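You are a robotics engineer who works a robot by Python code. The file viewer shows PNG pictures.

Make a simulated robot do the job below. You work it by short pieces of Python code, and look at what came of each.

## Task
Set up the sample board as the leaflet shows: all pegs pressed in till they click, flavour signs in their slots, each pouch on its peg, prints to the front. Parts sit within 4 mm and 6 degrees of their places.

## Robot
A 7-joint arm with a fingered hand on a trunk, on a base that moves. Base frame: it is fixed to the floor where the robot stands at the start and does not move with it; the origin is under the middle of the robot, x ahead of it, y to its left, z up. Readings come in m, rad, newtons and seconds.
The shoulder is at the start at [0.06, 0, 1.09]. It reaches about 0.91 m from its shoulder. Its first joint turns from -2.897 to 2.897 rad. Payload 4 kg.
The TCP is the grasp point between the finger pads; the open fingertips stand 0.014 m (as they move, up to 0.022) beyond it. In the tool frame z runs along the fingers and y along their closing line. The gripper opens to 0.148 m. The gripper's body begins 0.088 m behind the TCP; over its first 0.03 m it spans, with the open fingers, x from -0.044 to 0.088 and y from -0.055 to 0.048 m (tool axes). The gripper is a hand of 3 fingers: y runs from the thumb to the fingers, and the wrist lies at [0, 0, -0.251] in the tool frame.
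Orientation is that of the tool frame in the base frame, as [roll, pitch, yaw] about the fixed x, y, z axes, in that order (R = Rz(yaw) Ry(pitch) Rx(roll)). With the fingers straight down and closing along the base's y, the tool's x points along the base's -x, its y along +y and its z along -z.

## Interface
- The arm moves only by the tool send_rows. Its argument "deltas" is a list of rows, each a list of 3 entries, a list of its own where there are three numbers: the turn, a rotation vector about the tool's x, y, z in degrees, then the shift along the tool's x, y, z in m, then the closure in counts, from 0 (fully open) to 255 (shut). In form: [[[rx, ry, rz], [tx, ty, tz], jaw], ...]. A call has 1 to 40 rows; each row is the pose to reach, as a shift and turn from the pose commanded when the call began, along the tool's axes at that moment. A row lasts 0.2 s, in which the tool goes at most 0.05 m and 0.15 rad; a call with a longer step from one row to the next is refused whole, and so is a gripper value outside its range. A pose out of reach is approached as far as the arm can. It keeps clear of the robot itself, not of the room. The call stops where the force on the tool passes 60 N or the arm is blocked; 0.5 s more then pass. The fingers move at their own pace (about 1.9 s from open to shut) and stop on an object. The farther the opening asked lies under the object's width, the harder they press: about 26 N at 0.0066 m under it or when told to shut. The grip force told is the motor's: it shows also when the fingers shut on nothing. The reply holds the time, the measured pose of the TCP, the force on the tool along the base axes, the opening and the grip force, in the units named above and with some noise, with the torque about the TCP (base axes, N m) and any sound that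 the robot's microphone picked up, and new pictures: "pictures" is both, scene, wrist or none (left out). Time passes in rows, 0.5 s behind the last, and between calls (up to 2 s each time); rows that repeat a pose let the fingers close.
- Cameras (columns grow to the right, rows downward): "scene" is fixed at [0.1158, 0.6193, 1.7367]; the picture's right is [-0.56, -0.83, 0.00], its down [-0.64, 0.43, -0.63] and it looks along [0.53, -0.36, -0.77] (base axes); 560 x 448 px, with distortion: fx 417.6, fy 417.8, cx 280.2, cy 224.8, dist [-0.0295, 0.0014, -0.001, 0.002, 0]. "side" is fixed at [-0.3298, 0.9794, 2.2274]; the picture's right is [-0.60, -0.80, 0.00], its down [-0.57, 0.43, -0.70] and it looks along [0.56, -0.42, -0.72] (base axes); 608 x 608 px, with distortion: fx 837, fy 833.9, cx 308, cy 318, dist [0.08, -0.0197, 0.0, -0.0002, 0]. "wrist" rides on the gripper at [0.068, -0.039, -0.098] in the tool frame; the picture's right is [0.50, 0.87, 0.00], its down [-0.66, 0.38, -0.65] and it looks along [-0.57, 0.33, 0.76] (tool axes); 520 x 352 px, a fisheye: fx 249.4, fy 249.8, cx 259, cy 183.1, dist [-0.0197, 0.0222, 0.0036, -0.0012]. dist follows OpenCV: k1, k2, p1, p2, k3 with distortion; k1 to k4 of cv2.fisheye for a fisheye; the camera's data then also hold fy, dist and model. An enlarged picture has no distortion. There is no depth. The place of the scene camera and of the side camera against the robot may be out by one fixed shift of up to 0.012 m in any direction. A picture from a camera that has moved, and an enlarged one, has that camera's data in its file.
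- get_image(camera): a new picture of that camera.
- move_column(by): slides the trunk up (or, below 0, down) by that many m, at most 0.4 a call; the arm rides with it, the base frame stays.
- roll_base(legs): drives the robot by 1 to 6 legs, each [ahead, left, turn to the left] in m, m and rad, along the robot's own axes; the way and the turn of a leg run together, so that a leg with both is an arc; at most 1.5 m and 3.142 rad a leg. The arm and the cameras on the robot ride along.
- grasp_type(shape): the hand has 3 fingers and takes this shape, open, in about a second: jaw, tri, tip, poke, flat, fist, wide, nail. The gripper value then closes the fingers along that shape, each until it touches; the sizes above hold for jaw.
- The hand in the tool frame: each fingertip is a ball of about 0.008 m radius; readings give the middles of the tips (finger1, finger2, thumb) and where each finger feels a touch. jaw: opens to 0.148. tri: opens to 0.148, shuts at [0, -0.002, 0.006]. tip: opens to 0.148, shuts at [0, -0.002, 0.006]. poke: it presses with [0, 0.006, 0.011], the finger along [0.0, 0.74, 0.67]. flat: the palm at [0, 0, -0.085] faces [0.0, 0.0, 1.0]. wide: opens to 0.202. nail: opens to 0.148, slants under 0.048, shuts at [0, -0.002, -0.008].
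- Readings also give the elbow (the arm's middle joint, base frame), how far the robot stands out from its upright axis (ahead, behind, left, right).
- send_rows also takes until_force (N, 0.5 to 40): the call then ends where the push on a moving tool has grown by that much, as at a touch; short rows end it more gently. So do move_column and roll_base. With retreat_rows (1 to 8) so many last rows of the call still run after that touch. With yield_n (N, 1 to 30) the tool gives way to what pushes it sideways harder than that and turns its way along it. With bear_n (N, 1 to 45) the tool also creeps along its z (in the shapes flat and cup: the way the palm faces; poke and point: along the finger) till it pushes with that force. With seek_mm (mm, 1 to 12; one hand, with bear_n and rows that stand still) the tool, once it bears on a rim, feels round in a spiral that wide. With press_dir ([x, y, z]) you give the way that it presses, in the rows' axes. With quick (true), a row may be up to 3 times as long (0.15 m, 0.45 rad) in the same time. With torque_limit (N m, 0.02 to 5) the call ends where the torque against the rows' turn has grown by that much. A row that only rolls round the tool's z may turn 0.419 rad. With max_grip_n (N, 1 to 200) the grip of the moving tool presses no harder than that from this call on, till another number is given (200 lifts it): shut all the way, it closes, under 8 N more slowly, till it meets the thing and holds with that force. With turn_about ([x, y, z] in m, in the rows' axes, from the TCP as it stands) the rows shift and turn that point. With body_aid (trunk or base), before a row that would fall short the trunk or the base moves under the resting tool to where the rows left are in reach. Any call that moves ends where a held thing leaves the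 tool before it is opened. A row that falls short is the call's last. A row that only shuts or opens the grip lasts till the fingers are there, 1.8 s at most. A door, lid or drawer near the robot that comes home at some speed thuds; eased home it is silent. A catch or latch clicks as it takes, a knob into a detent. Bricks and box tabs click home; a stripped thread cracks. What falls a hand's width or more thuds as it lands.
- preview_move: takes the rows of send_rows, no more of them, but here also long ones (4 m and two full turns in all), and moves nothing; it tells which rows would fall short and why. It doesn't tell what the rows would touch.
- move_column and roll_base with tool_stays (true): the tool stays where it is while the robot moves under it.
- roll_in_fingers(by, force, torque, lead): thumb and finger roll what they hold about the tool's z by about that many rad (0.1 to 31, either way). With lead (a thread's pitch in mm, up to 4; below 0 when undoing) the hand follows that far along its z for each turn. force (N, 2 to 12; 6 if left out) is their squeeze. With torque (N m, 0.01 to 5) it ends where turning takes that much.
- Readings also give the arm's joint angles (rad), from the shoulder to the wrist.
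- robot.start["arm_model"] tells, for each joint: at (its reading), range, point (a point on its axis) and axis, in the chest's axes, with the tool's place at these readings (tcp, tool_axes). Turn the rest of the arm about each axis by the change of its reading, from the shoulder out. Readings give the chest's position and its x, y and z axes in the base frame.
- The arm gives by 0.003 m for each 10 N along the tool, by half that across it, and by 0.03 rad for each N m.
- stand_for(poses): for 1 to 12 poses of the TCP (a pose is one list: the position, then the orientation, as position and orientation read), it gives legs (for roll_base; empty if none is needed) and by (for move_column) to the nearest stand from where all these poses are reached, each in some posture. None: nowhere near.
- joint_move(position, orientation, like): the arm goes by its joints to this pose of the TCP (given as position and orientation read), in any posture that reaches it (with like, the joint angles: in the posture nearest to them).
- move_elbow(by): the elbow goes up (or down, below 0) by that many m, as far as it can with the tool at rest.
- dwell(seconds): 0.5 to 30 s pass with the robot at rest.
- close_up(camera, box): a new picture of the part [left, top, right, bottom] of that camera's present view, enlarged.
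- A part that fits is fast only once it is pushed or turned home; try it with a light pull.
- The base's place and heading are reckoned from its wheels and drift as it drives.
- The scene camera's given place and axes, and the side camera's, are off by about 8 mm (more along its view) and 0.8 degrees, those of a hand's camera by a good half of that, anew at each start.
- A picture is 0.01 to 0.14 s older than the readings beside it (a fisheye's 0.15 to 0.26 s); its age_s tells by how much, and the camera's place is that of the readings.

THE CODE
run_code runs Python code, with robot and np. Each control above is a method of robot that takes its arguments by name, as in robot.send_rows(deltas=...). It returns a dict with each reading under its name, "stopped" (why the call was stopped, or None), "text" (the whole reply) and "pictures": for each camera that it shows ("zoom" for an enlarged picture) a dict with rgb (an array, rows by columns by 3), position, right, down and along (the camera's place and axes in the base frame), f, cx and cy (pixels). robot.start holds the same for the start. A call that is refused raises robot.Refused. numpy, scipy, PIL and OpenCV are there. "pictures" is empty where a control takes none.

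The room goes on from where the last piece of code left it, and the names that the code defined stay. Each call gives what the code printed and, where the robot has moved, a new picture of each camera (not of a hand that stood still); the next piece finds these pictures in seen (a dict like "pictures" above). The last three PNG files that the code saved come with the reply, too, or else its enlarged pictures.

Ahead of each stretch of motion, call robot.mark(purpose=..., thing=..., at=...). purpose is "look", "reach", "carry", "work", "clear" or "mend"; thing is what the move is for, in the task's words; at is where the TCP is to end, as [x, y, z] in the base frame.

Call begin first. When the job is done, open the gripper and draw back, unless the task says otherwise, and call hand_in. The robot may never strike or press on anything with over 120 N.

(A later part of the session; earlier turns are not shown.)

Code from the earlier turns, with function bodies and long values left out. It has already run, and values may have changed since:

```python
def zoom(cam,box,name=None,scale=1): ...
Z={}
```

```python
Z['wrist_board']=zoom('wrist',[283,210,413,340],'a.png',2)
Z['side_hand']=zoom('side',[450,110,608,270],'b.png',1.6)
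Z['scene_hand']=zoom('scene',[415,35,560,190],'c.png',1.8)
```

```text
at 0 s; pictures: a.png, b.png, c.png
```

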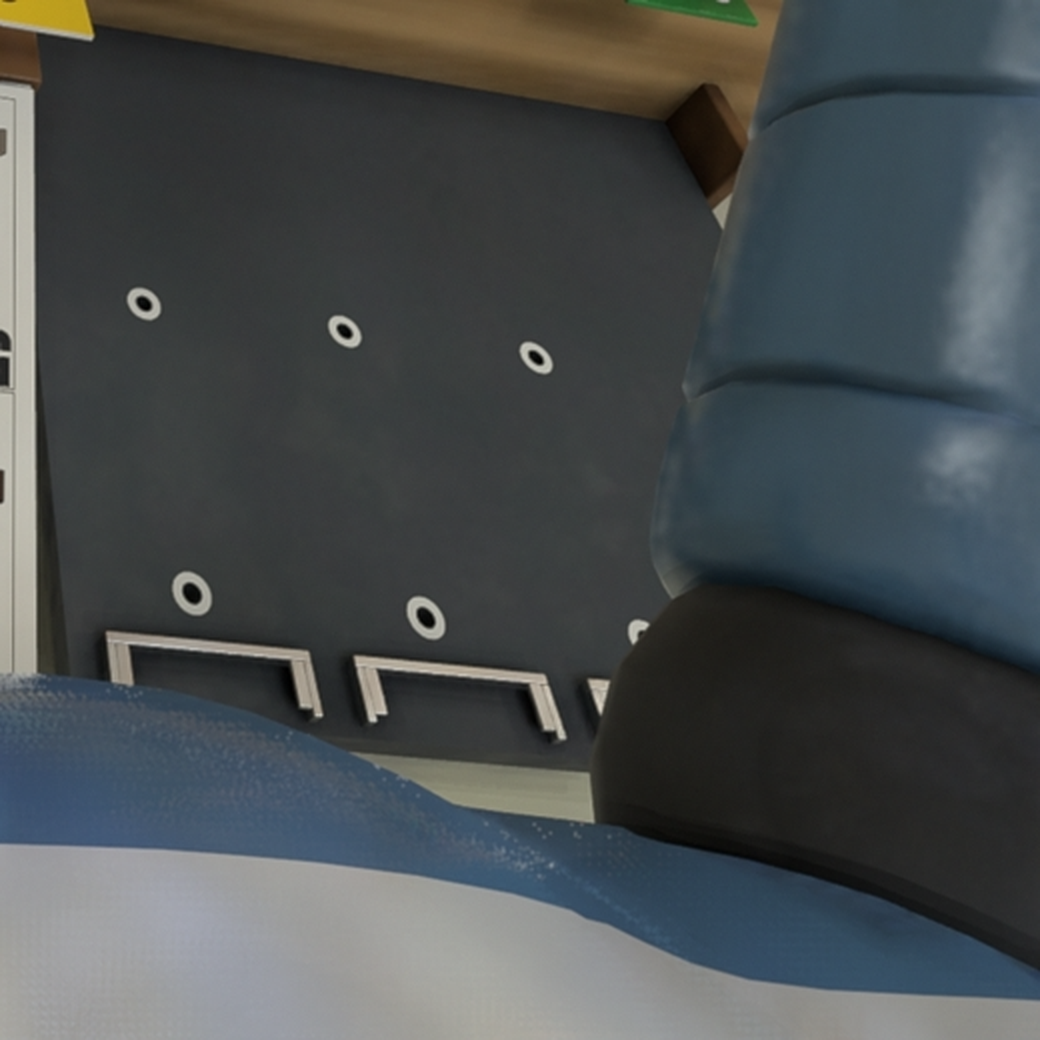

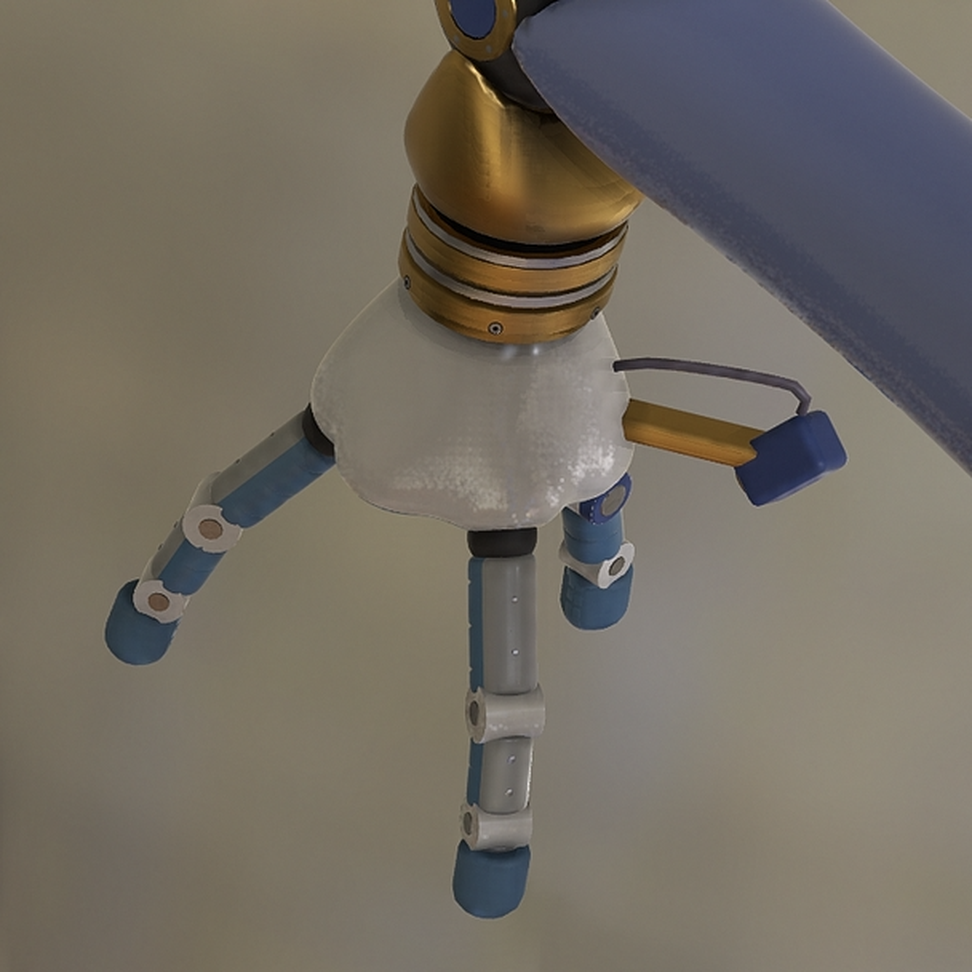

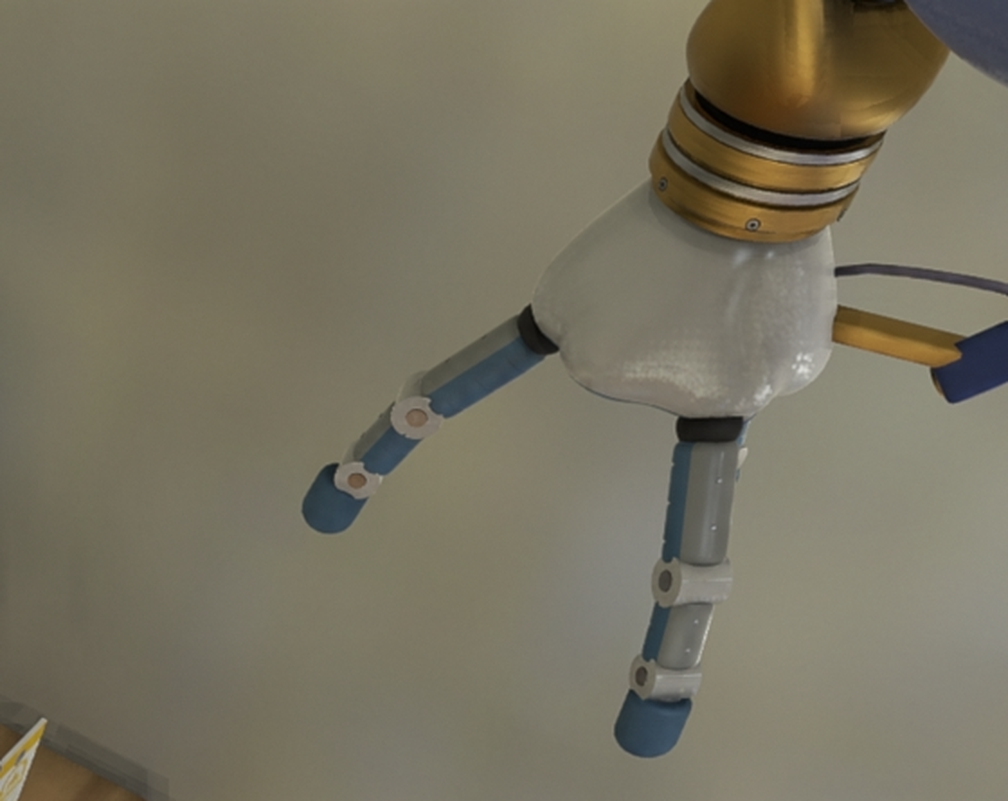

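```python
lib = r'''
import numpy as np, cv2
from PIL import Image, ImageDraw
from scipy.spatial.transform import Rotation as Rot
from scipy.optimize import least_squares
def Rm(rpy): return Rot.from_euler('xyz',rpy).as_matrix()
def rpy(R): return Rot.from_matrix(R).as_euler('xyz')
def rv(v): return Rot.from_rotvec(v).as_matrix()
def orth(M):
    U,_,V=np.linalg.svd(M); return U@V
def camR(c): return orth(np.stack([c['right'],c['down'],c['along']],1))
def unit(v): v=np.asarray(v,float); return v/np.linalg.norm(v)
'''
open('lib.py','w').write(lib); exec(lib)
np.set_printoptions(precision=4,suppress=True,linewidth=160)
# observations: (view, name, xn, yn, sigma)
OBS=[]
VIEWS={}
def addview(name,kind,c,tp=None,tR=None):
    VIEWS[name]=dict(kind=kind,p=np.array(c['position'],float),R=camR(c),tp=tp,tR=tR)
S=robot.start
addview('scene','scene',S['pictures']['scene']); addview('side','side',S['pictures']['side'])
addview('w0','wrist',S['pictures']['wrist'],np.array(S['position']),Rm(S['orientation']))
def obs(view,z,scale,pts,sig=1.5):
    H,W=z['rgb'].shape[:2]
    sx=int(W*scale)/W; sy=int(H*scale)/H
    for n,(u,v) in pts.items():
        u0=(u+.5)/sx-.5; v0=(v+.5)/sy-.5
        OBS.append((view,n,(u0-z['cx'])/z['f'],(v0-z['cy'])/z['f'],sig/sx/z['f']))
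# pegs: b = back row, f = front row, index 0 = left (high y)
obs('side',Z['side_pegs'],1.6,dict(pb0=(197.5,558),pb1=(338.5,413),pb2=(475.5,271),pb3=(608.5,134),pf0=(378.5,671),pf1=(518.5,521),pf2=(654.5,376),pf3=(786.5,236),ptFL=(403,893),ptBL=(47,667),ptFR=(934,310),ptBR=(587,111)))
obs('scene',Z['scene_pegs'],1.8,dict(pb0=(245,451),pb1=(367.5,329),pb2=(483.5,211.5),pb3=(594.5,100),pf0=(381.5,558),pf1=(502.5,430),pf2=(618,309),pf3=(728.5,193),ptFL=(394,735),ptBL=(130,516),ptFR=(841,243),ptBR=(585,66)))
obs('w0',Z['wrist_pegs'],2,dict(pb0=(547.5,619),pb1=(421,594),pb2=(291,569),pb3=(159,543),pf0=(626.5,513),pf1=(494.5,486),pf2=(359,458),pf3=(220.5,429),ptFL=(691,413),ptFR=(159,296),ptBR=(52,524)))
obs('side',Z['side_signs'],1.6,dict(sgL=(121.5,375),sgR=(370,130),srL=(265,472),srR=(513,223),sbL=(412,571),sbR=(659,318),syL=(561,670),syR=(808,414)),2)
obs('scene',Z['scene_signs'],1.8,dict(sgL=(191,298),sgR=(406,97),srL=(290,388),srR=(504,180),sbL=(393,484),sbR=(606,267),syL=(499,581),syR=(712,357)),2)
obs('w0',Z['wrist_pegs'],2,dict(sgL=(863,830),sgR=(686,799),srR=(748,732),sbR=(813,652),syR=(888,570)),2)
obs('side',Z['side_slots1'],1.6,dict(ht0=(353,677.5),ht1=(749.5,355),hb1=(835,803.5),bTL=(77,685)))
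obs('side',Z['side_slots2'],1.6,dict(ht2=(332.5,676.5),ht3=(673.5,398.5),hb3=(715.5,848),bTR=(833,83),bTRb=(777,54)))
obs('scene',Z['scene_board'],2,dict(ht0=(337,464.5),ht1=(506,345.5),ht2=(655,241),ht3=(787,148),hb0=(417.5,603.5),hb1=(563.5,489.5),hb2=(694,388),hb3=(811.5,296.5),bTR=(845,41),bTRb=(827,31),bBL=(440,802),bBR=(888,415)),1)
obs('w0',Z['wrist_board'],2,dict(hb3=(144,304),hb2=(344.5,331.5),hb1=(536,357.5),ht3=(192,593.5),ht2=(426,618.5),bBL=(667,121)),1)
obs('side',Z['side_pouch'],1.6,dict(LyL=(148,498),LyR=(268,384),LbL=(321,379),LbR=(435,269),LrL=(453,248),LrR=(562,146),LgL=(581,125),LgR=(684,27),SgL=(362,695),SgR=(441,616),SrL=(495,556),SrR=(571,480),SbL=(624,421),SbR=(695,350),SyL=(746,294),SyR=(812,228),Lyh=(213,474)),2)
obs('scene',Z['scene_pouch'],1.8,dict(LyL=(216,411),LyR=(313,323),LbL=(354,320),LbR=(445,238),LrL=(459,224),LrR=(543,147),LgL=(558,132),LgR=(636,62),SgL=(375,571),SgR=(438,508),SrL=(482,461),SrR=(540,403),SbL=(581,359),SbR=(634,306),SyL=(672,263),SyR=(722,215),Lyh=(268,392)),2)
obs('w0',Z['wrist_pouch'],2,dict(LyL=(937,823),LyR=(765,797),LbL=(741,765),LbR=(556,735),LrL=(521,727),LrR=(328,696),LgL=(291,688),LgR=(88,655),SgL=(965,568),SgR=(846,547),SrL=(755,527),SrR=(631,505),SbL=(534,485),SbR=(404,461),SyL=(302,437),SyR=(166,412),Lyh=(849,778)),2)
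tp0=np.array(S['position']); tR0=Rm(S['orientation'])
KNOWN={}
for n,f in zip(['f1_0','f2_0','th_0'],S['fingertips']): KNOWN[n]=(tp0+tR0@np.array(f),0.002)
obs('side',Z['side_hand'],1.6,dict(f2_0=(138,634),f1_0=(490,884),th_0=(594,600)),4)
obs('scene',Z['scene_hand'],1.8,dict(f2_0=(330,507),f1_0=(649,728)),4)
def tri(n,cams=None):
    A=np.zeros((3,3));b=np.zeros(3)
    for v,nn,x,y,s in OBS:
        if nn==n:
            p,R=(cams[v] if cams else (VIEWS[v]['p'],VIEWS[v]['R']))
            d=unit(R@[x,y,1]); M=np.eye(3)-np.outer(d,d); A+=M;b+=M@p
    return np.linalg.solve(A+1e-9*np.eye(3),b)
from collections import Counter
cnt=Counter(o[1] for o in OBS)
for n in cnt:
    if cnt[n]>1: print(n,tri(n))
print(KNOWN)
```

```text
pb0 [0.5663 0.4224 0.8284]
pb1 [0.5808 0.3745 0.8274]
pb2 [0.5957 0.3263 0.8264]
pb3 [0.6103 0.2781 0.8255]
pf0 [0.5181 0.4082 0.8283]
pf1 [0.5327 0.3602 0.8276]
pf2 [0.5473 0.312  0.8266]
pf3 [0.5619 0.2637 0.8255]
ptFL [0.4873 0.4246 0.7949]
ptBL [0.5715 0.4617 0.8302]
ptFR [0.5458 0.2323 0.7911]
ptBR [0.641  0.2614 0.7924]
sgL [0.5784 0.6076 0.8384]
sgR [0.601  0.533  0.8373]
srL [0.5336 0.6004 0.865 ]
srR [0.563  0.5218 0.8378]
sbL [0.4974 0.589  0.8621]
sbR [0.5249 0.5101 0.8363]
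syL [0.4617 0.5774 0.8589]
syR [0.4861 0.4987 0.8369]
ht0 [0.6857 0.6578 1.1366]
ht1 [0.7024 0.5617 1.1492]
hb1 [0.7409 0.5521 0.9682]
ht2 [0.7718 0.449  1.1027]
ht3 [0.8048 0.345  1.1005]
hb3 [0.8057 0.3446 0.9642]
bTR [0.7179 0.3445 1.2446]
bTRb [0.7376 0.3449 1.2391]
hb2 [0.7794 0.4553 0.9598]
bBL [0.6944 0.711  0.7849]
LyL [0.6656 0.2101 0.9538]
LyR [0.6875 0.1398 0.9522]
LbL [0.6783 0.1223 0.9512]
LbR [0.7009 0.0506 0.9487]
LrL [0.7063 0.0372 0.9469]
LrR [ 0.7292 -0.0351  0.9441]
LgL [ 0.734  -0.0491  0.9433]
LgR [ 0.7579 -0.1227  0.9394]
SgL [0.5855 0.1739 0.8959]
SgR [0.6    0.1261 0.8947]
SrL [0.6118 0.0901 0.893 ]
SrR [0.6263 0.042  0.892 ]
SbL [0.6385 0.0051 0.8904]
SbR [ 0.6537 -0.0434  0.8881]
SyL [ 0.6665 -0.0815  0.8858]
SyR [ 0.6823 -0.1307  0.8824]
Lyh [0.6747 0.174  0.9368]
f2_0 [ 0.5433 -0.0895  1.1472]
f1_0 [ 0.3666 -0.0625  1.1721]
{'f1_0': (array([ 0.3231, -0.009 ,  1.2274]), 0.002), 'f2_0': (array([ 0.4639, -0.0081,  1.2271]), 0.002), 'th_0': (array([ 0.3936, -0.1317,  1.2266]), 0.002)}
at 0 s; pictures: none, as the robot has not moved
```

```python
def BA(verbose=True,extra=None):
    cnt=Counter(o[1] for o in OBS)
    names=[n for n in cnt if cnt[n]>1 or n in KNOWN]
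    wv=[v for v in VIEWS if VIEWS[v]['kind']=='wrist']
    idx={n:i for i,n in enumerate(names)}
    nc=18+6*len(wv)
    X0=np.array([KNOWN[n][0] if n in KNOWN else (PTS[n] if 'PTS' in globals() and n in PTS else tri(n)) for n in names])
    ob=[o for o in OBS if o[1] in idx]
    vl=list(VIEWS); vi=np.array([vl.index(o[0]) for o in ob]); pi=np.array([idx[o[1]] for o in ob])
    xy=np.array([[o[2],o[3]] for o in ob]); sg=np.array([o[4] for o in ob])
    def cams(x):
        C={}
        for k,v in enumerate(['scene','side']):
            V=VIEWS[v]; C[v]=(V['p']+x[6*k:6*k+3],rv(x[6*k+3:6*k+6])@V['R'])
        for k,v in enumerate(wv):
            V=VIEWS[v]; d=x[18+6*k:24+6*k]
            p=V['p']+V['tR']@x[12:15]; R=V['R']@rv(x[15:18])
            Q=rv(d[3:]); C[v]=(V['tp']+Q@(p-V['tp'])+d[:3],Q@R)
        return C
    def res(x,full=False):
        C=cams(x); X=x[nc:].reshape(-1,3)
        P=np.array([C[v][0] for v in vl])[vi]; R=np.array([C[v][1] for v in vl])[vi]
        q=np.einsum('nij,ni->nj',R,X[pi]-P)
        e=(q[:,:2]/q[:,2:]-xy)/sg[:,None]
        if full: return e
        r=[e.ravel(),x[0:3]/.012,x[3:6]/.012,x[6:9]/.012,x[9:12]/.012,x[12:15]/.004,x[15:18]/.007]
        for k in range(len(wv)):
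            d=x[18+6*k:24+6*k]; r+= [d[:3]/.0005,d[3:]/.001]
        for n in KNOWN:
            if n in idx: r.append((X[idx[n]]-KNOWN[n][0])/KNOWN[n][1])
        for grp,s in LEVEL:
            g=[idx[n] for n in grp if n in idx]
            if len(g)>1: r.append((X[g,2]-X[g,2].mean())/s)
        for a,b,s in PLUMB:
            if a in idx and b in idx: r.append((X[idx[a],:2]-X[idx[b],:2])/s)
        return np.concatenate(r)
    x0=np.concatenate([np.zeros(nc),X0.ravel()])
    s=least_squares(res,x0,loss='soft_l1',f_scale=2,x_scale=1e-3)
    x=s.x; X=x[nc:].reshape(-1,3)
    e=res(x,True)
    if verbose:
        print('rms',np.sqrt((e**2).mean())); print('scene',x[:6],'side',x[6:12],'\nmount',x[12:18])
        for o,ee in zip(ob,e):
            if np.abs(ee).max()>3: print('  out',o[0],o[1],ee)
    cov=np.linalg.inv(s.jac.T@s.jac); sd=np.sqrt(np.diag(cov))
    global SD; SD={n:sd[nc+3*i:nc+3*i+3] for n,i in idx.items()}
    return {n:X[i] for n,i in idx.items()},cams(x),x[:nc]
LEVEL=[(['pb%d'%i for i in range(4)]+['pf%d'%i for i in range(4)],.0002),(['ht%d'%i for i in range(4)],.0002),(['hb%d'%i for i in range(4)],.0002),
 (['s%s%s'%(c,s) for c in 'grby' for s in 'LR'],.0005),(['L%s%s'%(c,s) for c in 'grby' for s in 'LR'],.0007),(['S%s%s'%(c,s) for c in 'grby' for s in 'LR'],.0007),(['ptFL','ptFR','ptBL','ptBR'],.0003),(['bBL','bBR'],.0005)]
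PLUMB=[]
PTS,CAM,XC=BA()
for n in PTS: print(n,PTS[n],SD[n])
```

```text
rms 0.43116683903604125
scene [-0.0132 -0.0056 -0.0019 -0.0101  0.0093 -0.0047] side [ 0.0013 -0.0065  0.0017  0.0034  0.0062 -0.0018] 
mount [-0.0048  0.0021 -0.0002  0.002  -0.0038 -0.0005]
pb0 [0.5569 0.4132 0.8268] [0.0041 0.0034 0.0048]
pb1 [0.5707 0.3654 0.8268] [0.004  0.0033 0.0048]
pb2 [0.5848 0.3175 0.8268] [0.0039 0.0031 0.0048]
pb3 [0.5987 0.2696 0.8268] [0.0039 0.003  0.0048]
pf0 [0.5089 0.3993 0.8268] [0.0038 0.0033 0.0048]
pf1 [0.523  0.3514 0.8268] [0.0037 0.0032 0.0048]
pf2 [0.5369 0.3035 0.8268] [0.0037 0.003  0.0048]
pf3 [0.5508 0.2555 0.8268] [0.0036 0.0029 0.0048]
ptFL [0.4783 0.4159 0.7934] [0.0038 0.0034 0.005 ]
ptBL [0.5739 0.4431 0.7934] [0.0043 0.0036 0.005 ]
ptFR [0.5344 0.2246 0.7933] [0.0035 0.0029 0.005 ]
ptBR [0.629  0.2528 0.7935] [0.0041 0.003  0.005 ]
sgL [0.5708 0.5981 0.8339] [0.0047 0.0044 0.0049]
sgR [0.5925 0.5234 0.8339] [0.0045 0.004  0.0049]
srL [0.5329 0.5869 0.8339] [0.0045 0.0043 0.0049]
srR [0.5544 0.5122 0.834 ] [0.0043 0.0039 0.0049]
sbL [0.4944 0.5757 0.8339] [0.0043 0.0042 0.0049]
sbR [0.5163 0.5009 0.8336] [0.0042 0.0038 0.0049]
syL [0.4565 0.5645 0.834 ] [0.0041 0.0041 0.0049]
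syR [0.4777 0.4897 0.8339] [0.004  0.0037 0.0049]
ht0 [0.7027 0.6451 1.0984] [0.0051 0.0047 0.0036]
ht1 [0.7327 0.5416 1.0984] [0.0049 0.0042 0.0036]
hb1 [0.7325 0.5417 0.9636] [0.0051 0.0043 0.0043]
ht2 [0.7626 0.4383 1.0984] [0.0048 0.0038 0.0036]
ht3 [0.7929 0.3348 1.0984] [0.0047 0.0035 0.0036]
hb3 [0.7928 0.3348 0.9636] [0.0049 0.0036 0.0043]
bTR [0.8114 0.2782 1.1447] [0.0074 0.0048 0.0062]
bTRb [0.8273 0.2821 1.1441] [0.0074 0.0047 0.0061]
hb2 [0.7628 0.4382 0.9636] [0.005  0.0039 0.0043]
bBL [0.6816 0.6927 0.7874] [0.0056 0.0051 0.0056]
LyL [0.6523 0.202  0.9562] [0.0038 0.003  0.0041]
LyR [0.6723 0.1329 0.9564] [0.0039 0.003  0.0041]
LbL [0.6627 0.1159 0.9562] [0.0038 0.0029 0.0041]
LbR [0.6827 0.0461 0.9563] [0.0038 0.0031 0.0041]
LrL [0.687  0.0334 0.9559] [0.0039 0.0031 0.0041]
LrR [ 0.7066 -0.036   0.9561] [0.004  0.0033 0.0041]
LgL [ 0.7107 -0.0492  0.9561] [0.004  0.0033 0.0041]
LgR [ 0.7303 -0.1185  0.9563] [0.0041 0.0036 0.0041]
SgL [0.573  0.1667 0.8993] [0.0035 0.0028 0.0044]
SgR [0.5864 0.1196 0.8994] [0.0035 0.0028 0.0044]
SrL [0.5971 0.0845 0.8992] [0.0035 0.0029 0.0044]
SrR [0.6103 0.0375 0.8995] [0.0035 0.0029 0.0044]
SbL [0.6213 0.0017 0.8995] [0.0036 0.003  0.0044]
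SbR [ 0.6346 -0.0449  0.8995] [0.0036 0.0032 0.0044]
SyL [ 0.6452 -0.0811  0.8994] [0.0037 0.0033 0.0044]
SyR [ 0.6584 -0.1272  0.8994] [0.0038 0.0035 0.0044]
Lyh [0.6604 0.1665 0.9404] [0.0039 0.003  0.0042]
f2_0 [ 0.4653 -0.0075  1.2274] [0.0016 0.0017 0.0016]
f1_0 [ 0.3218 -0.0091  1.2268] [0.0015 0.0017 0.0016]
th_0 [ 0.3928 -0.1324  1.2269] [0.0016 0.0017 0.0017]
at 0 s; pictures: none, as the robot has not moved
```

```python
Z['scene_foot']=zoom('scene',[50,280,154,370],'a.png',1.8)
Z['side_foot']=zoom('side',[55,400,157,502],'b.png',1.6)
Z['side_body']=zoom('side',[360,360,608,608],'c.png',1.6)
```

```text
at 0 s; pictures: a.png, b.png, c.png
```

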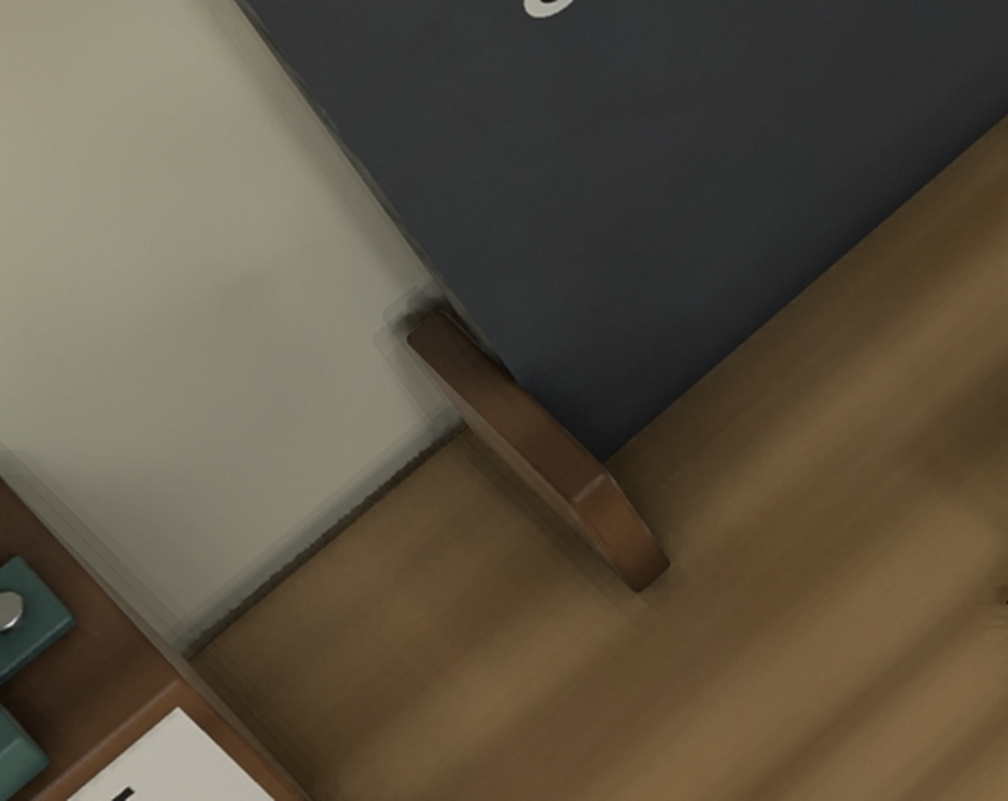

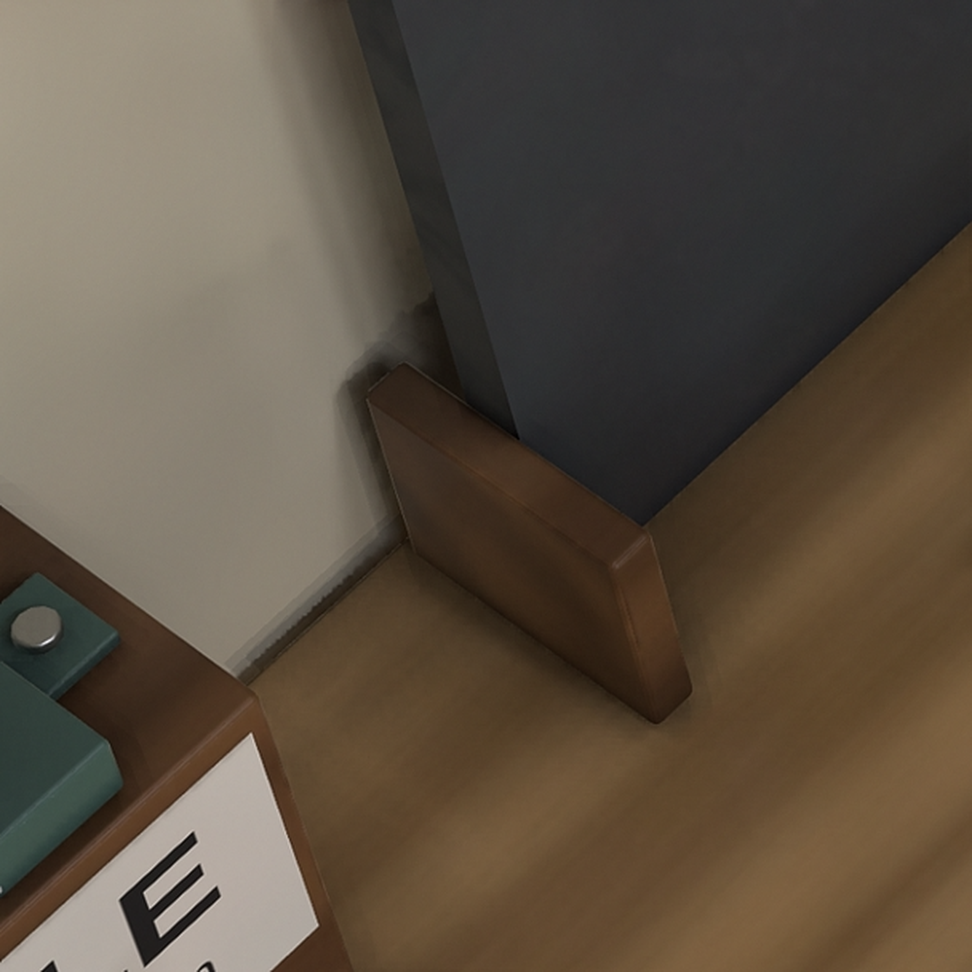

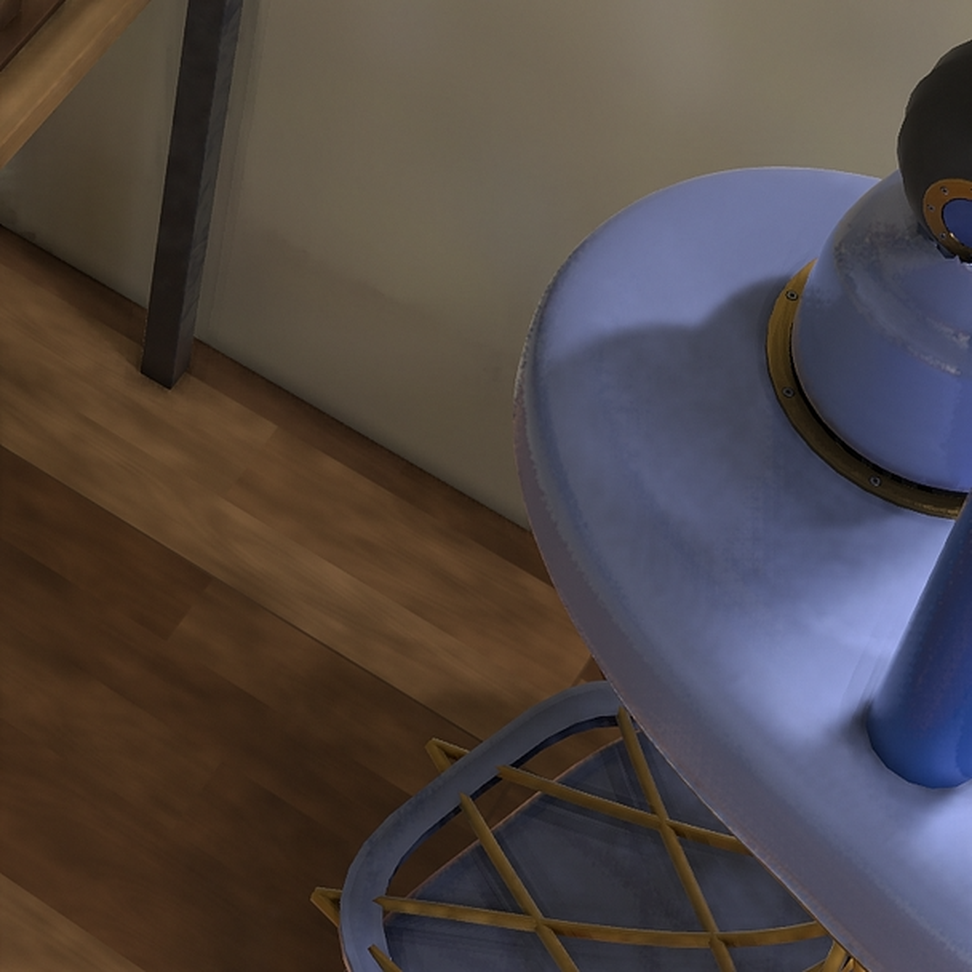

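```python
obs('scene',Z['scene_foot'],1.8,dict(ftFb=(638,592),ftFt=(572,502),ftBt=(407,339),ftBb=(470,430),ftFb2=(670,567),ftFt2=(609,473),ftBt2=(438,312)),2)
obs('side',Z['side_foot'],1.6,dict(ftFb=(656,724),ftFt=(613,568),ftBt=(368,398),ftBb=(413,549),ftFb2=(692,692),ftFt2=(648,533),ftBt2=(404,364)),2)
PLUMB+= [('ftFb','ftFt',.0006),('ftBb','ftBt',.0006)]+[('ht%d'%i,'hb%d'%i,.0002) for i in range(4)]
LEVEL+= [(['ftFb','ftBb','ftFb2','bBL','bBR'],.0006),(['ftFt','ftBt','ftFt2','ftBt2'],.0006)]
PTS,CAM,XC=BA()
d=PTS['ht0']-PTS['ht3']; TH=np.arctan2(-d[0],d[1]); print(np.degrees(TH))
def setframe(th):
    global TH,T,U,V_,W_
    TH=th; T=rv([0,0,th]); U,V_,W_=T.T
setframe(TH)
def tb(p): return T.T@np.asarray(p,float)
def bt(p): return T@np.asarray(p,float)
for n in PTS: print(n,tb(PTS[n]))
def ray(view,z,scale,u,v,cam=None):
    H,W=z['rgb'].shape[:2]; sx=int(W*scale)/W; sy=int(H*scale)/H
    p,R=cam if cam else CAM[view]
    return p,unit(R@[((u+.5)/sx-.5-z['cx'])/z['f'],((v+.5)/sy-.5-z['cy'])/z['f'],1])
def hit(view,z,scale,u,v,ax,val,cam=None):
    p,d=ray(view,z,scale,u,v,cam); p=tb(p); d=tb(d); return p+d*(val-p[ax])/d[ax]
zt=PTS['ftFb'][2]
print('table back edge',hit('scene',Z['scene_foot'],1.8,300,572,2,zt),hit('side',Z['side_foot'],1.6,300,634,2,zt))
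print('table front edge',hit('side',Z['side_pegs'],1.6,972,468,2,zt),hit('side',Z['side_pegs'],1.6,510,972,2,zt))
print('right wall floor',hit('side',Z['side_body'],1.6,300,402,2,0),hit('side',Z['side_body'],1.6,520,525,2,0),'leg',hit('side',Z['side_body'],1.6,170,388,2,0))
for uv in [(515,400),(560,600),(700,800),(840,960),(560,270),(760,168)]:
    print('chest',bt(hit('side',Z['side_body'],1.6,*uv,2,0.90)))
ub=tb(PTS['ht0'])[0]
print('board top',hit('side',Z['side_slots1'],1.6,77,685,0,ub),hit('side',Z['side_slots2'],1.6,833,83,0,ub))
```

```text
rms 0.49585246400994076
scene [-0.0138 -0.0077 -0.0015 -0.0086  0.0091 -0.0032] side [ 0.0002 -0.0062  0.0011  0.0032  0.0056 -0.0016] 
mount [-0.006   0.0022 -0.0006  0.005  -0.0054 -0.0002]
  out scene bBL [0.0189 3.5607]
16.223857512083544
pb0 [0.651  0.2403 0.825 ]
pb1 [0.651  0.1905 0.8249]
pb2 [0.6511 0.1405 0.8249]
pb3 [0.6511 0.0906 0.825 ]
pf0 [0.601  0.2404 0.825 ]
pf1 [0.6011 0.1904 0.825 ]
pf2 [0.6011 0.1404 0.825 ]
pf3 [0.601  0.0904 0.825 ]
ptFL [0.5761 0.2649 0.7915]
ptBL [0.6757 0.2644 0.7915]
ptFR [0.5766 0.0654 0.7914]
ptBR [0.6756 0.0659 0.7916]
sgL [0.7163 0.4142 0.8317]
sgR [0.7162 0.3362 0.8317]
srL [0.6766 0.4141 0.8318]
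srR [0.6765 0.3362 0.8318]
sbL [0.6364 0.4141 0.8319]
sbR [0.6366 0.3359 0.8315]
syL [0.5968 0.4139 0.8319]
syR [0.5964 0.336  0.8318]
ht0 [0.8562 0.4224 1.0967]
ht1 [0.8562 0.3145 1.0967]
hb1 [0.8562 0.3145 0.9614]
ht2 [0.8562 0.2067 1.0967]
ht3 [0.8562 0.0987 1.0967]
hb3 [0.8562 0.0987 0.9615]
bTR [0.8575 0.0399 1.144 ]
bTRb [0.8737 0.0393 1.1436]
hb2 [0.8562 0.2067 0.9615]
bBL [0.851  0.4754 0.7816]
LyL [0.6837 0.0106 0.9547]
LyR [ 0.6836 -0.0614  0.955 ]
LbL [ 0.6696 -0.075   0.9548]
LbR [ 0.6694 -0.1478  0.9548]
LrL [ 0.67   -0.1612  0.9545]
LrR [ 0.6695 -0.2334  0.9546]
LgL [ 0.6697 -0.2473  0.9546]
LgR [ 0.6693 -0.3195  0.9547]
SgL [ 0.5975 -0.0011  0.8977]
SgR [ 0.5973 -0.0501  0.8978]
SrL [ 0.5977 -0.0869  0.8976]
SrR [ 0.5974 -0.1358  0.8979]
SbL [ 0.5979 -0.1733  0.8978]
SbR [ 0.5977 -0.2219  0.8978]
SyL [ 0.5979 -0.2597  0.8977]
SyR [ 0.5976 -0.3078  0.8976]
Lyh [ 0.6816 -0.0258  0.9389]
f2_0 [ 0.4446 -0.1372  1.2273]
f1_0 [ 0.3064 -0.0986  1.2268]
th_0 [ 0.3401 -0.2369  1.2268]
ftFb [0.8155 0.4927 0.7803]
ftFt [0.8159 0.4924 0.8368]
ftBt [0.8888 0.4928 0.8364]
ftBb [0.8891 0.4932 0.781 ]
ftFb2 [0.8144 0.4828 0.7807]
ftFt2 [0.8164 0.4815 0.8364]
ftBt2 [0.889  0.4824 0.8366]
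table back edge [0.8904 0.5475 0.7803] [0.8925 0.5229 0.7803]
table front edge [0.5483 0.0901 0.7803] [0.5503 0.261  0.7803]
right wall floor [ 0.5303 -0.4176  0.    ] [ 0.3345 -0.4219  0.    ] leg [ 0.6211 -0.3665  0.    ]
chest [0.1789 0.1593 0.9   ]
chest [0.0898 0.2211 0.9   ]
chest [-0.0162  0.2443  0.9   ]
chest [-0.1014  0.252   0.9   ]
chest [0.2197 0.0863 0.9   ]
chest [ 0.2033 -0.0413  0.9   ]
board top [0.8562 0.4802 1.1457] [0.8562 0.0412 1.1455]
at 0 s; pictures: none, as the robot has not moved
```

```python
def proj(cam,z,P):
    p,R=cam; q=(np.atleast_2d(P)-p)@R
    return np.stack([q[:,0]/q[:,2]*z['f']+z['cx'],q[:,1]/q[:,2]*z['f']+z['cy']],1)
ub=0.8562
print('slot0 left wall top back',hit('side',Z['side_slots1'],1.6,141,655,0,ub),hit('side',Z['side_slots1'],1.6,152,646,0,ub))
print('slot0 right wall top back',hit('side',Z['side_slots1'],1.6,472,392,0,ub),hit('side',Z['side_slots1'],1.6,483,384,0,ub))
a=hit('side',Z['side_slots1'],1.6,141,655,0,ub)
print('left wall top front',hit('side',Z['side_slots1'],1.6,170,674,2,a[2]))
f=hit('side',Z['side_slots1'],1.6,170,674,2,a[2])[0]
for nm,uv in dict(botL=(190,758),botR=(528,485),floorL=(188,748),lipLtop=(187,675),lipLtop2=(205,660),lipRtop=(479,437),lipRtop2=(497,424),wallRtopfront=(511,402)).items():
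    print(nm,hit('side',Z['side_slots1'],1.6,*uv,0,f))
print('lipL top back',hit('side',Z['side_slots1'],1.6,196,653,2,hit('side',Z['side_slots1'],1.6,205,660,0,f)[2]))
# sign in rack
print('sign y front',[hit('side',Z['side_signs'],1.6,*uv,0,0.5946) for uv in [(567,673),(812,418),(579,786),(822,524)]])
print('sign top back', hit('side',Z['side_signs'],1.6,555,667,2,0.8318),hit('side',Z['side_signs'],1.6,567,673,2,0.8318))
print('rack plate',hit('side',Z['side_signs'],1.6,604,923,2,0.7803), )
c=hit('side',Z['side_signs'],1.6,604,923,2,0.7803); print(hit('side',Z['side_signs'],1.6,604,911,0,c[0]))
# peg
for nm,uv in dict(top=(378,661),collartop=(380,730),L=(339,735),R=(422,735),bot=(381,793)).items():
    print(nm,hit('side',Z['side_pegs'],1.6,*uv,0,0.601),hit('side',Z['side_pegs'],1.6,*uv,2,0.8055))
# pouches
for nm,uv in dict(TL=(846,547),TR=(965,568),BL=(852,433),BR=(917,445),hole=(903,538),hL=(842,418),hR=(930,438)).items():
    print('Sg',nm,hit('w0',Z['wrist_pouch'],2,*uv,0,0.596))
for nm,uv in dict(TL=(765,797),TR=(937,823),BL=(791,563),BR=(876,577),hole=(849,778),h1=(837,777),h2=(861,780)).items():
    print('Ly',nm,hit('w0',Z['wrist_pouch'],2,*uv,0,0.682))
print('corner',[hit('side',Z['side_leaf'],1.6,*uv,1,-0.42) for uv in [(478,20),(490,20),(500,20)]])
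AM=S['arm_model']
q0=np.array(AM['at']); PA=np.array(AM['point']); AX=np.array([unit(a) for a in AM['axis']]); RNG=np.array(AM['range'])
TCP0=np.array(AM['tcp']); TR0=orth(np.array(AM['tool_axes']).T)
def fk(q,full=False):
    R=np.eye(3);t=np.zeros(3);P=[];A=[]
    for i in range(7):
        p=R@PA[i]+t;a=R@AX[i];P.append(p);A.append(a)
        Q=rv(a*(q[i]-q0[i])); R=Q@R; t=Q@(t-p)+p
    return (R@TCP0+t,R@TR0,np.array(P),np.array(A)) if full else (R@TCP0+t,R@TR0)
def ik(p,R,qi,it=60):
    q=np.array(qi,float)
    for k in range(it):
        pp,RR,P,A=fk(q,True)
        e=np.r_[p-pp,0.3*Rot.from_matrix(R@RR.T).as_rotvec()]
        if np.linalg.norm(e)<2e-4: break
        J=np.vstack([np.cross(A,pp-P).T,0.3*A.T])
        dq=J.T@np.linalg.solve(J@J.T+1e-4*np.eye(6),e)
        dq*=min(1,0.25/np.abs(dq).max())
        q=np.clip(q+dq,RNG[:,0]+.03,RNG[:,1]-.03)
    return q,np.linalg.norm(e)
for q4 in [0.035,0.3,0.5,1,1.57,2,2.56]:
    q=q0.copy();q[3]=q4;print(q4,np.linalg.norm(fk(q,True)[2][5]-PA[1]))
```

```text
slot0 left wall top back [0.8562 0.4657 1.141 ] [0.8562 0.4629 1.1411]
slot0 right wall top back [0.8562 0.3811 1.1409] [0.8562 0.3782 1.1408]
left wall top front [0.8484 0.4658 1.141 ]
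botL [0.8484 0.4665 1.1184]
botR [0.8484 0.3789 1.1182]
floorL [0.8484 0.4663 1.121 ]
lipLtop [0.8484 0.4624 1.1378]
lipLtop2 [0.8484 0.4578 1.1379]
lipRtop [0.8484 0.3874 1.1387]
lipRtop2 [0.8484 0.3827 1.1384]
wallRtopfront [0.8484 0.3785 1.1409]
lipL top back [0.851  0.4576 1.1379]
sign y front [array([0.5946, 0.4144, 0.8345]), array([0.5946, 0.3365, 0.8323]), array([0.5946, 0.4149, 0.7923]), array([0.5946, 0.3359, 0.792 ])]
sign top back [0.5987 0.4136 0.8318] [0.5958 0.4133 0.8318]
rack plate [0.5751 0.4311 0.7803]
[0.5751 0.4307 0.7845]
top [0.601  0.2405 0.8288] [0.6118 0.2274 0.8055]
collartop [0.601  0.2406 0.8036] [0.6002 0.2416 0.8055]
L [0.601  0.2545 0.8174] [0.6065 0.248  0.8055]
R [0.601  0.2261 0.7855] [0.592  0.2372 0.8055]
bot [0.601  0.241  0.7805] [0.5898 0.2546 0.8055]
Sg TL [ 0.596  -0.0507  0.9002]
Sg TR [ 0.596  -0.0014  0.8984]
Sg BL [ 0.596  -0.0417  0.8146]
Sg BR [ 0.596  -0.0116  0.8132]
Sg hole [ 0.596  -0.0259  0.8864]
Sg hL [ 0.596  -0.0454  0.8038]
Sg hR [ 0.596  -0.0045  0.8048]
Ly TL [ 0.682  -0.0617  0.957 ]
Ly TR [0.682  0.0104 0.9553]
Ly BL [ 0.682  -0.0445  0.8   ]
Ly BR [ 0.682  -0.0012  0.7979]
Ly hole [ 0.682  -0.0256  0.9385]
Ly h1 [ 0.682  -0.0308  0.9391]
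Ly h2 [ 0.682  -0.0204  0.9384]
corner [array([ 0.8999, -0.42  ,  1.1586]), array([ 0.8972, -0.42  ,  1.1596]), array([ 0.8949, -0.42  ,  1.1605])]
0.035 0.6611523615141064
0.3 0.6634852553216403
0.5 0.6575417844530812
1 0.6142426681416084
1.57 0.5185838916602772
2 0.41821184564541153
2.56 0.2595248970380902
at 0 s; pictures: none, as the robot has not moved
```

```python
def Rpitch(a):
    # table-frame tool axes: x=+v, z leaned from down (a=0) to ahead (a=90deg)
    a=np.radians(a); z=np.array([np.sin(a),0,-np.cos(a)]); x=np.array([0,1.,0]); return np.stack([x,np.cross(z,x),z],1)
Rfront=np.stack([[0,0,1.],[0,-1.,0],[1.,0,0]],1)
def test(stand,poses,zc,qi=q0):
    out=[]
    for p,R in poses:
        q,e=ik(np.array(p)-[stand[0],stand[1],zc],R,qi,150); out.append((q,e)); print(np.round(p,3),np.round(q,2),round(e,4))
    return out
hv=[0.4224,0.3145,0.2067,0.0987]
signposes=[([u,0.375,0.83],Rpitch(0)) for u in (0.6,0.72)]+[([0.85,v,1.21],Rpitch(12)) for v in hv]
test((0.22,0.26),signposes,1.15)
P=[list(bt(p))+list(rpy(T@R)) for p,R in signposes]
r=robot.stand_for(poses=P); print(r['text'])
pegposes=[([0.6,0.24,0.81],Rpitch(0)),([0.65,0.09,0.81],Rpitch(0))]+[([0.845,v,z],Rpitch(90)) for v in (hv[0],hv[3]) for z in (1.097,0.961)]
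print(); test((0.22,0.26),pegposes,1.15)
print(); test((0.05,0.12),pegposes,1.15)
pouchposes=[([0.54,-0.025,0.86],Rfront),([0.54,-0.283,0.86],Rfront),([0.67,-0.283,0.92],Rfront)]+[([0.835,v,z],Rfront) for v in (hv[0],hv[3]) for z in (1.07,0.91)]
print(); test((0.03,0.10),pouchposes,1.15,qi=np.array([0,0,0,2,0,-.5,1.4]))
for i in range(4):
    g=robot.get_image(camera='wrist'); print(g.keys(), g['pictures']['wrist']['position'],g['pictures']['wrist']['along'])
```

```text
[0.6   0.375 0.83 ] [-0.41  0.68 -0.07  2.26  0.22  0.21  0.13] 0.0
[0.72  0.375 0.83 ] [-0.41  0.84 -0.2   1.83  0.31  0.5   0.  ] 0.0002
[0.85  0.422 1.21 ] [-0.45  0.62 -0.3   0.93  0.12  1.41  0.22] 0.0001
[0.85  0.314 1.21 ] [-0.32  0.53 -0.37  1.08  0.19  1.35 -0.01] 0.0
[0.85  0.207 1.21 ] [-0.16  0.54 -0.46  1.08  0.28  1.36 -0.25] 0.0
[0.85  0.099 1.21 ] [ 0.04  0.64 -0.54  0.93  0.41  1.44 -0.47] 0.0001
legs: [[0.3, 0.225, 0.0]]
by: 0.0

[0.6  0.24 0.81] [-0.01  0.72 -0.08  2.31  0.45  0.12 -0.5 ] 0.0001
[0.65 0.09 0.81] [ 0.19  0.84 -0.28  2.01  0.59  0.38 -0.94] 0.0
[0.845 0.422 1.097] [-0.73  0.58 -0.28  2.48  2.83  1.38 -2.97] 0.3074
[0.845 0.422 0.961] [-0.23  0.96  0.23  2.3   2.83  1.63 -2.97] 0.2896
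[0.845 0.099 1.097] [ 0.11  0.69 -0.41  2.23  2.72  1.43 -2.8 ] 0.0
[0.845 0.099 0.961] [ 0.26  1.08 -0.22  2.07  2.78  1.63 -2.96] 0.0

[0.6  0.24 0.81] [-0.41  0.98 -0.24  1.6   0.36  0.6  -0.02] 0.0002
[0.65 0.09 0.81] [-0.16  1.07 -0.34  1.42  0.45  0.73 -0.36] 0.0002
[0.845 0.422 1.097] [-0.16  1.18  0.72  1.28  0.42 -1.12 -0.91] 0.0
[0.845 0.422 0.961] [-0.63  1.18 -0.1   1.58  2.83  1.06 -2.97] 0.3367
[0.845 0.099 1.097] [-0.05  0.84 -0.13  1.74  2.83  1.   -2.97] 0.0923
[0.845 0.099 0.961] [ 0.03  1.17 -0.02  1.6   2.83  1.18 -2.97] 0.0966

[ 0.54  -0.025  0.86 ] [ 0.48  1.41 -0.06  2.17 -0.54 -1.98  1.4 ] 0.0002
[ 0.54  -0.283  0.86 ] [ 0.8   1.45 -0.35  1.56 -0.79 -1.73  1.91] 0.0
[ 0.67  -0.283  0.92 ] [ 0.67  1.35 -0.28  1.38 -0.71 -1.43  2.05] 0.0
[0.835 0.422 1.07 ] [-0.46  1.16  0.22  1.14  0.67 -0.96  0.9 ] 0.0001
[0.835 0.422 0.91 ] [-0.48  1.58  0.23  0.79  0.57 -1.    0.98] 0.0
[0.835 0.099 1.07 ] [ 0.02  0.92  0.03  1.65 -0.01 -1.01  1.55] 0.0001
[0.835 0.099 0.91 ] [ 0.02  1.33  0.03  1.41 -0.02 -1.17  1.55] 0.0001
dict_keys(['stopped', 'text', 'taken', 'pictures']) [ 0.3238 -0.0903  1.3317] [ 0.5668  0.3285 -0.7556]
dict_keys(['stopped', 'text', 'taken', 'pictures']) [ 0.3238 -0.0903  1.3317] [ 0.5668  0.3285 -0.7556]
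dict_keys(['stopped', 'text', 'taken', 'pictures']) [ 0.3238 -0.0903  1.3317] [ 0.5668  0.3285 -0.7556]
dict_keys(['stopped', 'text', 'taken', 'pictures']) [ 0.3238 -0.0903  1.3317] [ 0.5668  0.3285 -0.7556]
at 0 s; pictures: scene, wrist, side
```

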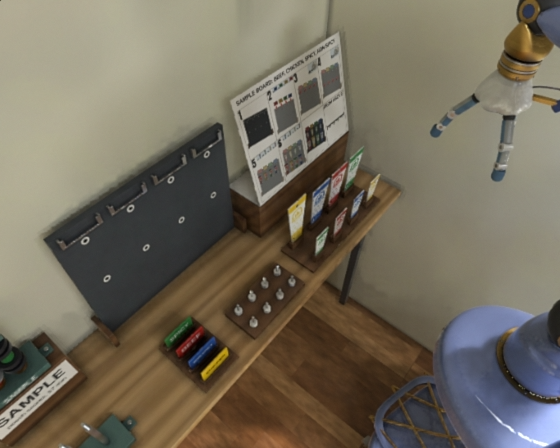

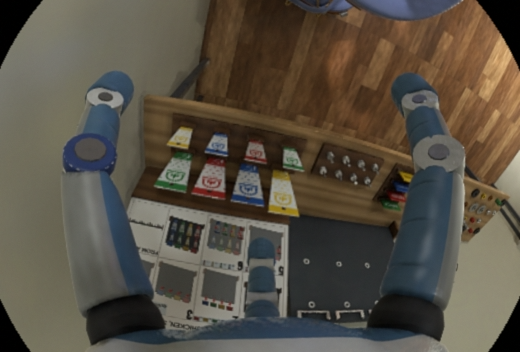

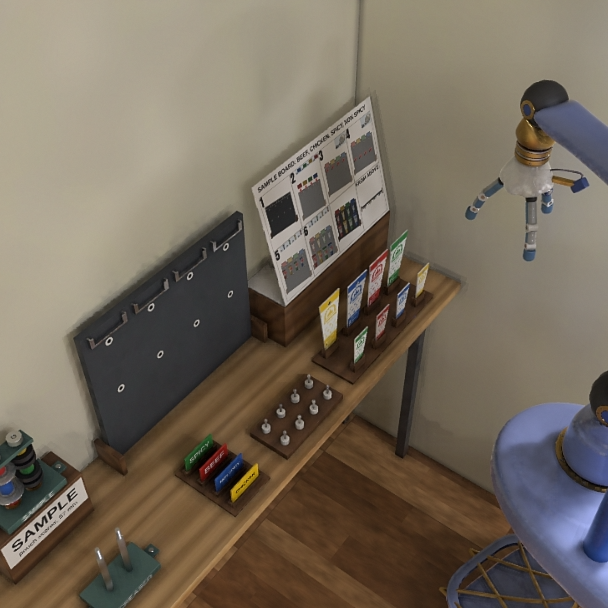

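```python
def leg_to(cur,goal):
    x,y,h=cur; gx,gy,gh=goal; th=gh-h
    d=rv([0,0,-h])[:2,:2]@np.array([gx-x,gy-y])
    if abs(th)<1e-4: return [d[0],d[1],th]
    A=np.array([[np.sin(th),-(1-np.cos(th))],[1-np.cos(th),np.sin(th)]])/th
    a=np.linalg.solve(A,d); return [float(a[0]),float(a[1]),float(th)]
g=bt([0.225,0.26,0]); leg=leg_to(S['robot x, y, heading'],[g[0],g[1],TH]); print(leg)
robot.mark(purpose='reach',thing='red BEEF flavour sign',at=[float(a) for a in bt([0.679,0.375,0.83])])
r=robot.roll_base(legs=[leg]); print(r['text'])
r=robot.move_column(by=0.055); print(r['text'])
```

```text
[0.18634249083674728, 0.29269830224138216, 0.2831597309602736]
t: 2.6
position: [0.5332, 0.3743, 1.2324]
orientation: [-3.141, 0.001, -2.864]
ft_force: [-0.1, -0.2, 0.6]
wrist_torque: [-0.01, -0.01, -0.04]
grip_width: 0.1477
finger_force: 0.2
shape: jaw
fingertips: [[0.0703, 0.0408, 0.0057], [-0.0705, 0.0413, 0.006], [0.0001, -0.0821, 0.0065]]
joint angles: [-0.182, -0.065, -0.307, 1.571, -0.019, 1.632, -1.698]
elbow: [0.2123, 0.3266, 1.4269]
trunk travel left (down, up): [-0.525, 0.065]
robot x, y, heading: [0.144, 0.315, 0.273]
stands out: [0.475, 0.316, 0.336, 0.299]
chest position: [0.1417, 0.3149, 1.0905]
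chest axes: [[0.9616, 0.2744, 0.0001], [-0.2744, 0.9616, 0.0], [-0.0001, -0.0001, 1.0]]
t: 3.9
position: [0.5348, 0.3725, 1.2875]
orientation: [-3.141, 0.001, -2.864]
ft_force: [-0.7, 0.1, -0.8]
wrist_torque: [0.0, -0.01, -0.02]
grip_width: 0.1477
finger_force: 0.1
shape: jaw
fingertips: [[0.0703, 0.0408, 0.0057], [-0.0705, 0.0413, 0.006], [0.0001, -0.0821, 0.0065]]
joint angles: [-0.18, -0.065, -0.305, 1.571, -0.019, 1.63, -1.698]
elbow: [0.2153, 0.3262, 1.4833]
trunk travel left (down, up): [-0.58, 0.01]
robot x, y, heading: [0.1439, 0.3147, 0.273]
stands out: [0.476, 0.316, 0.336, 0.299]
chest position: [0.1411, 0.314, 1.1446]
chest axes: [[0.9616, 0.2744, -0.0001], [-0.2744, 0.9616, -0.0001], [0.0, 0.0001, 1.0]]
at 4 s; pictures: scene, wrist, side
```

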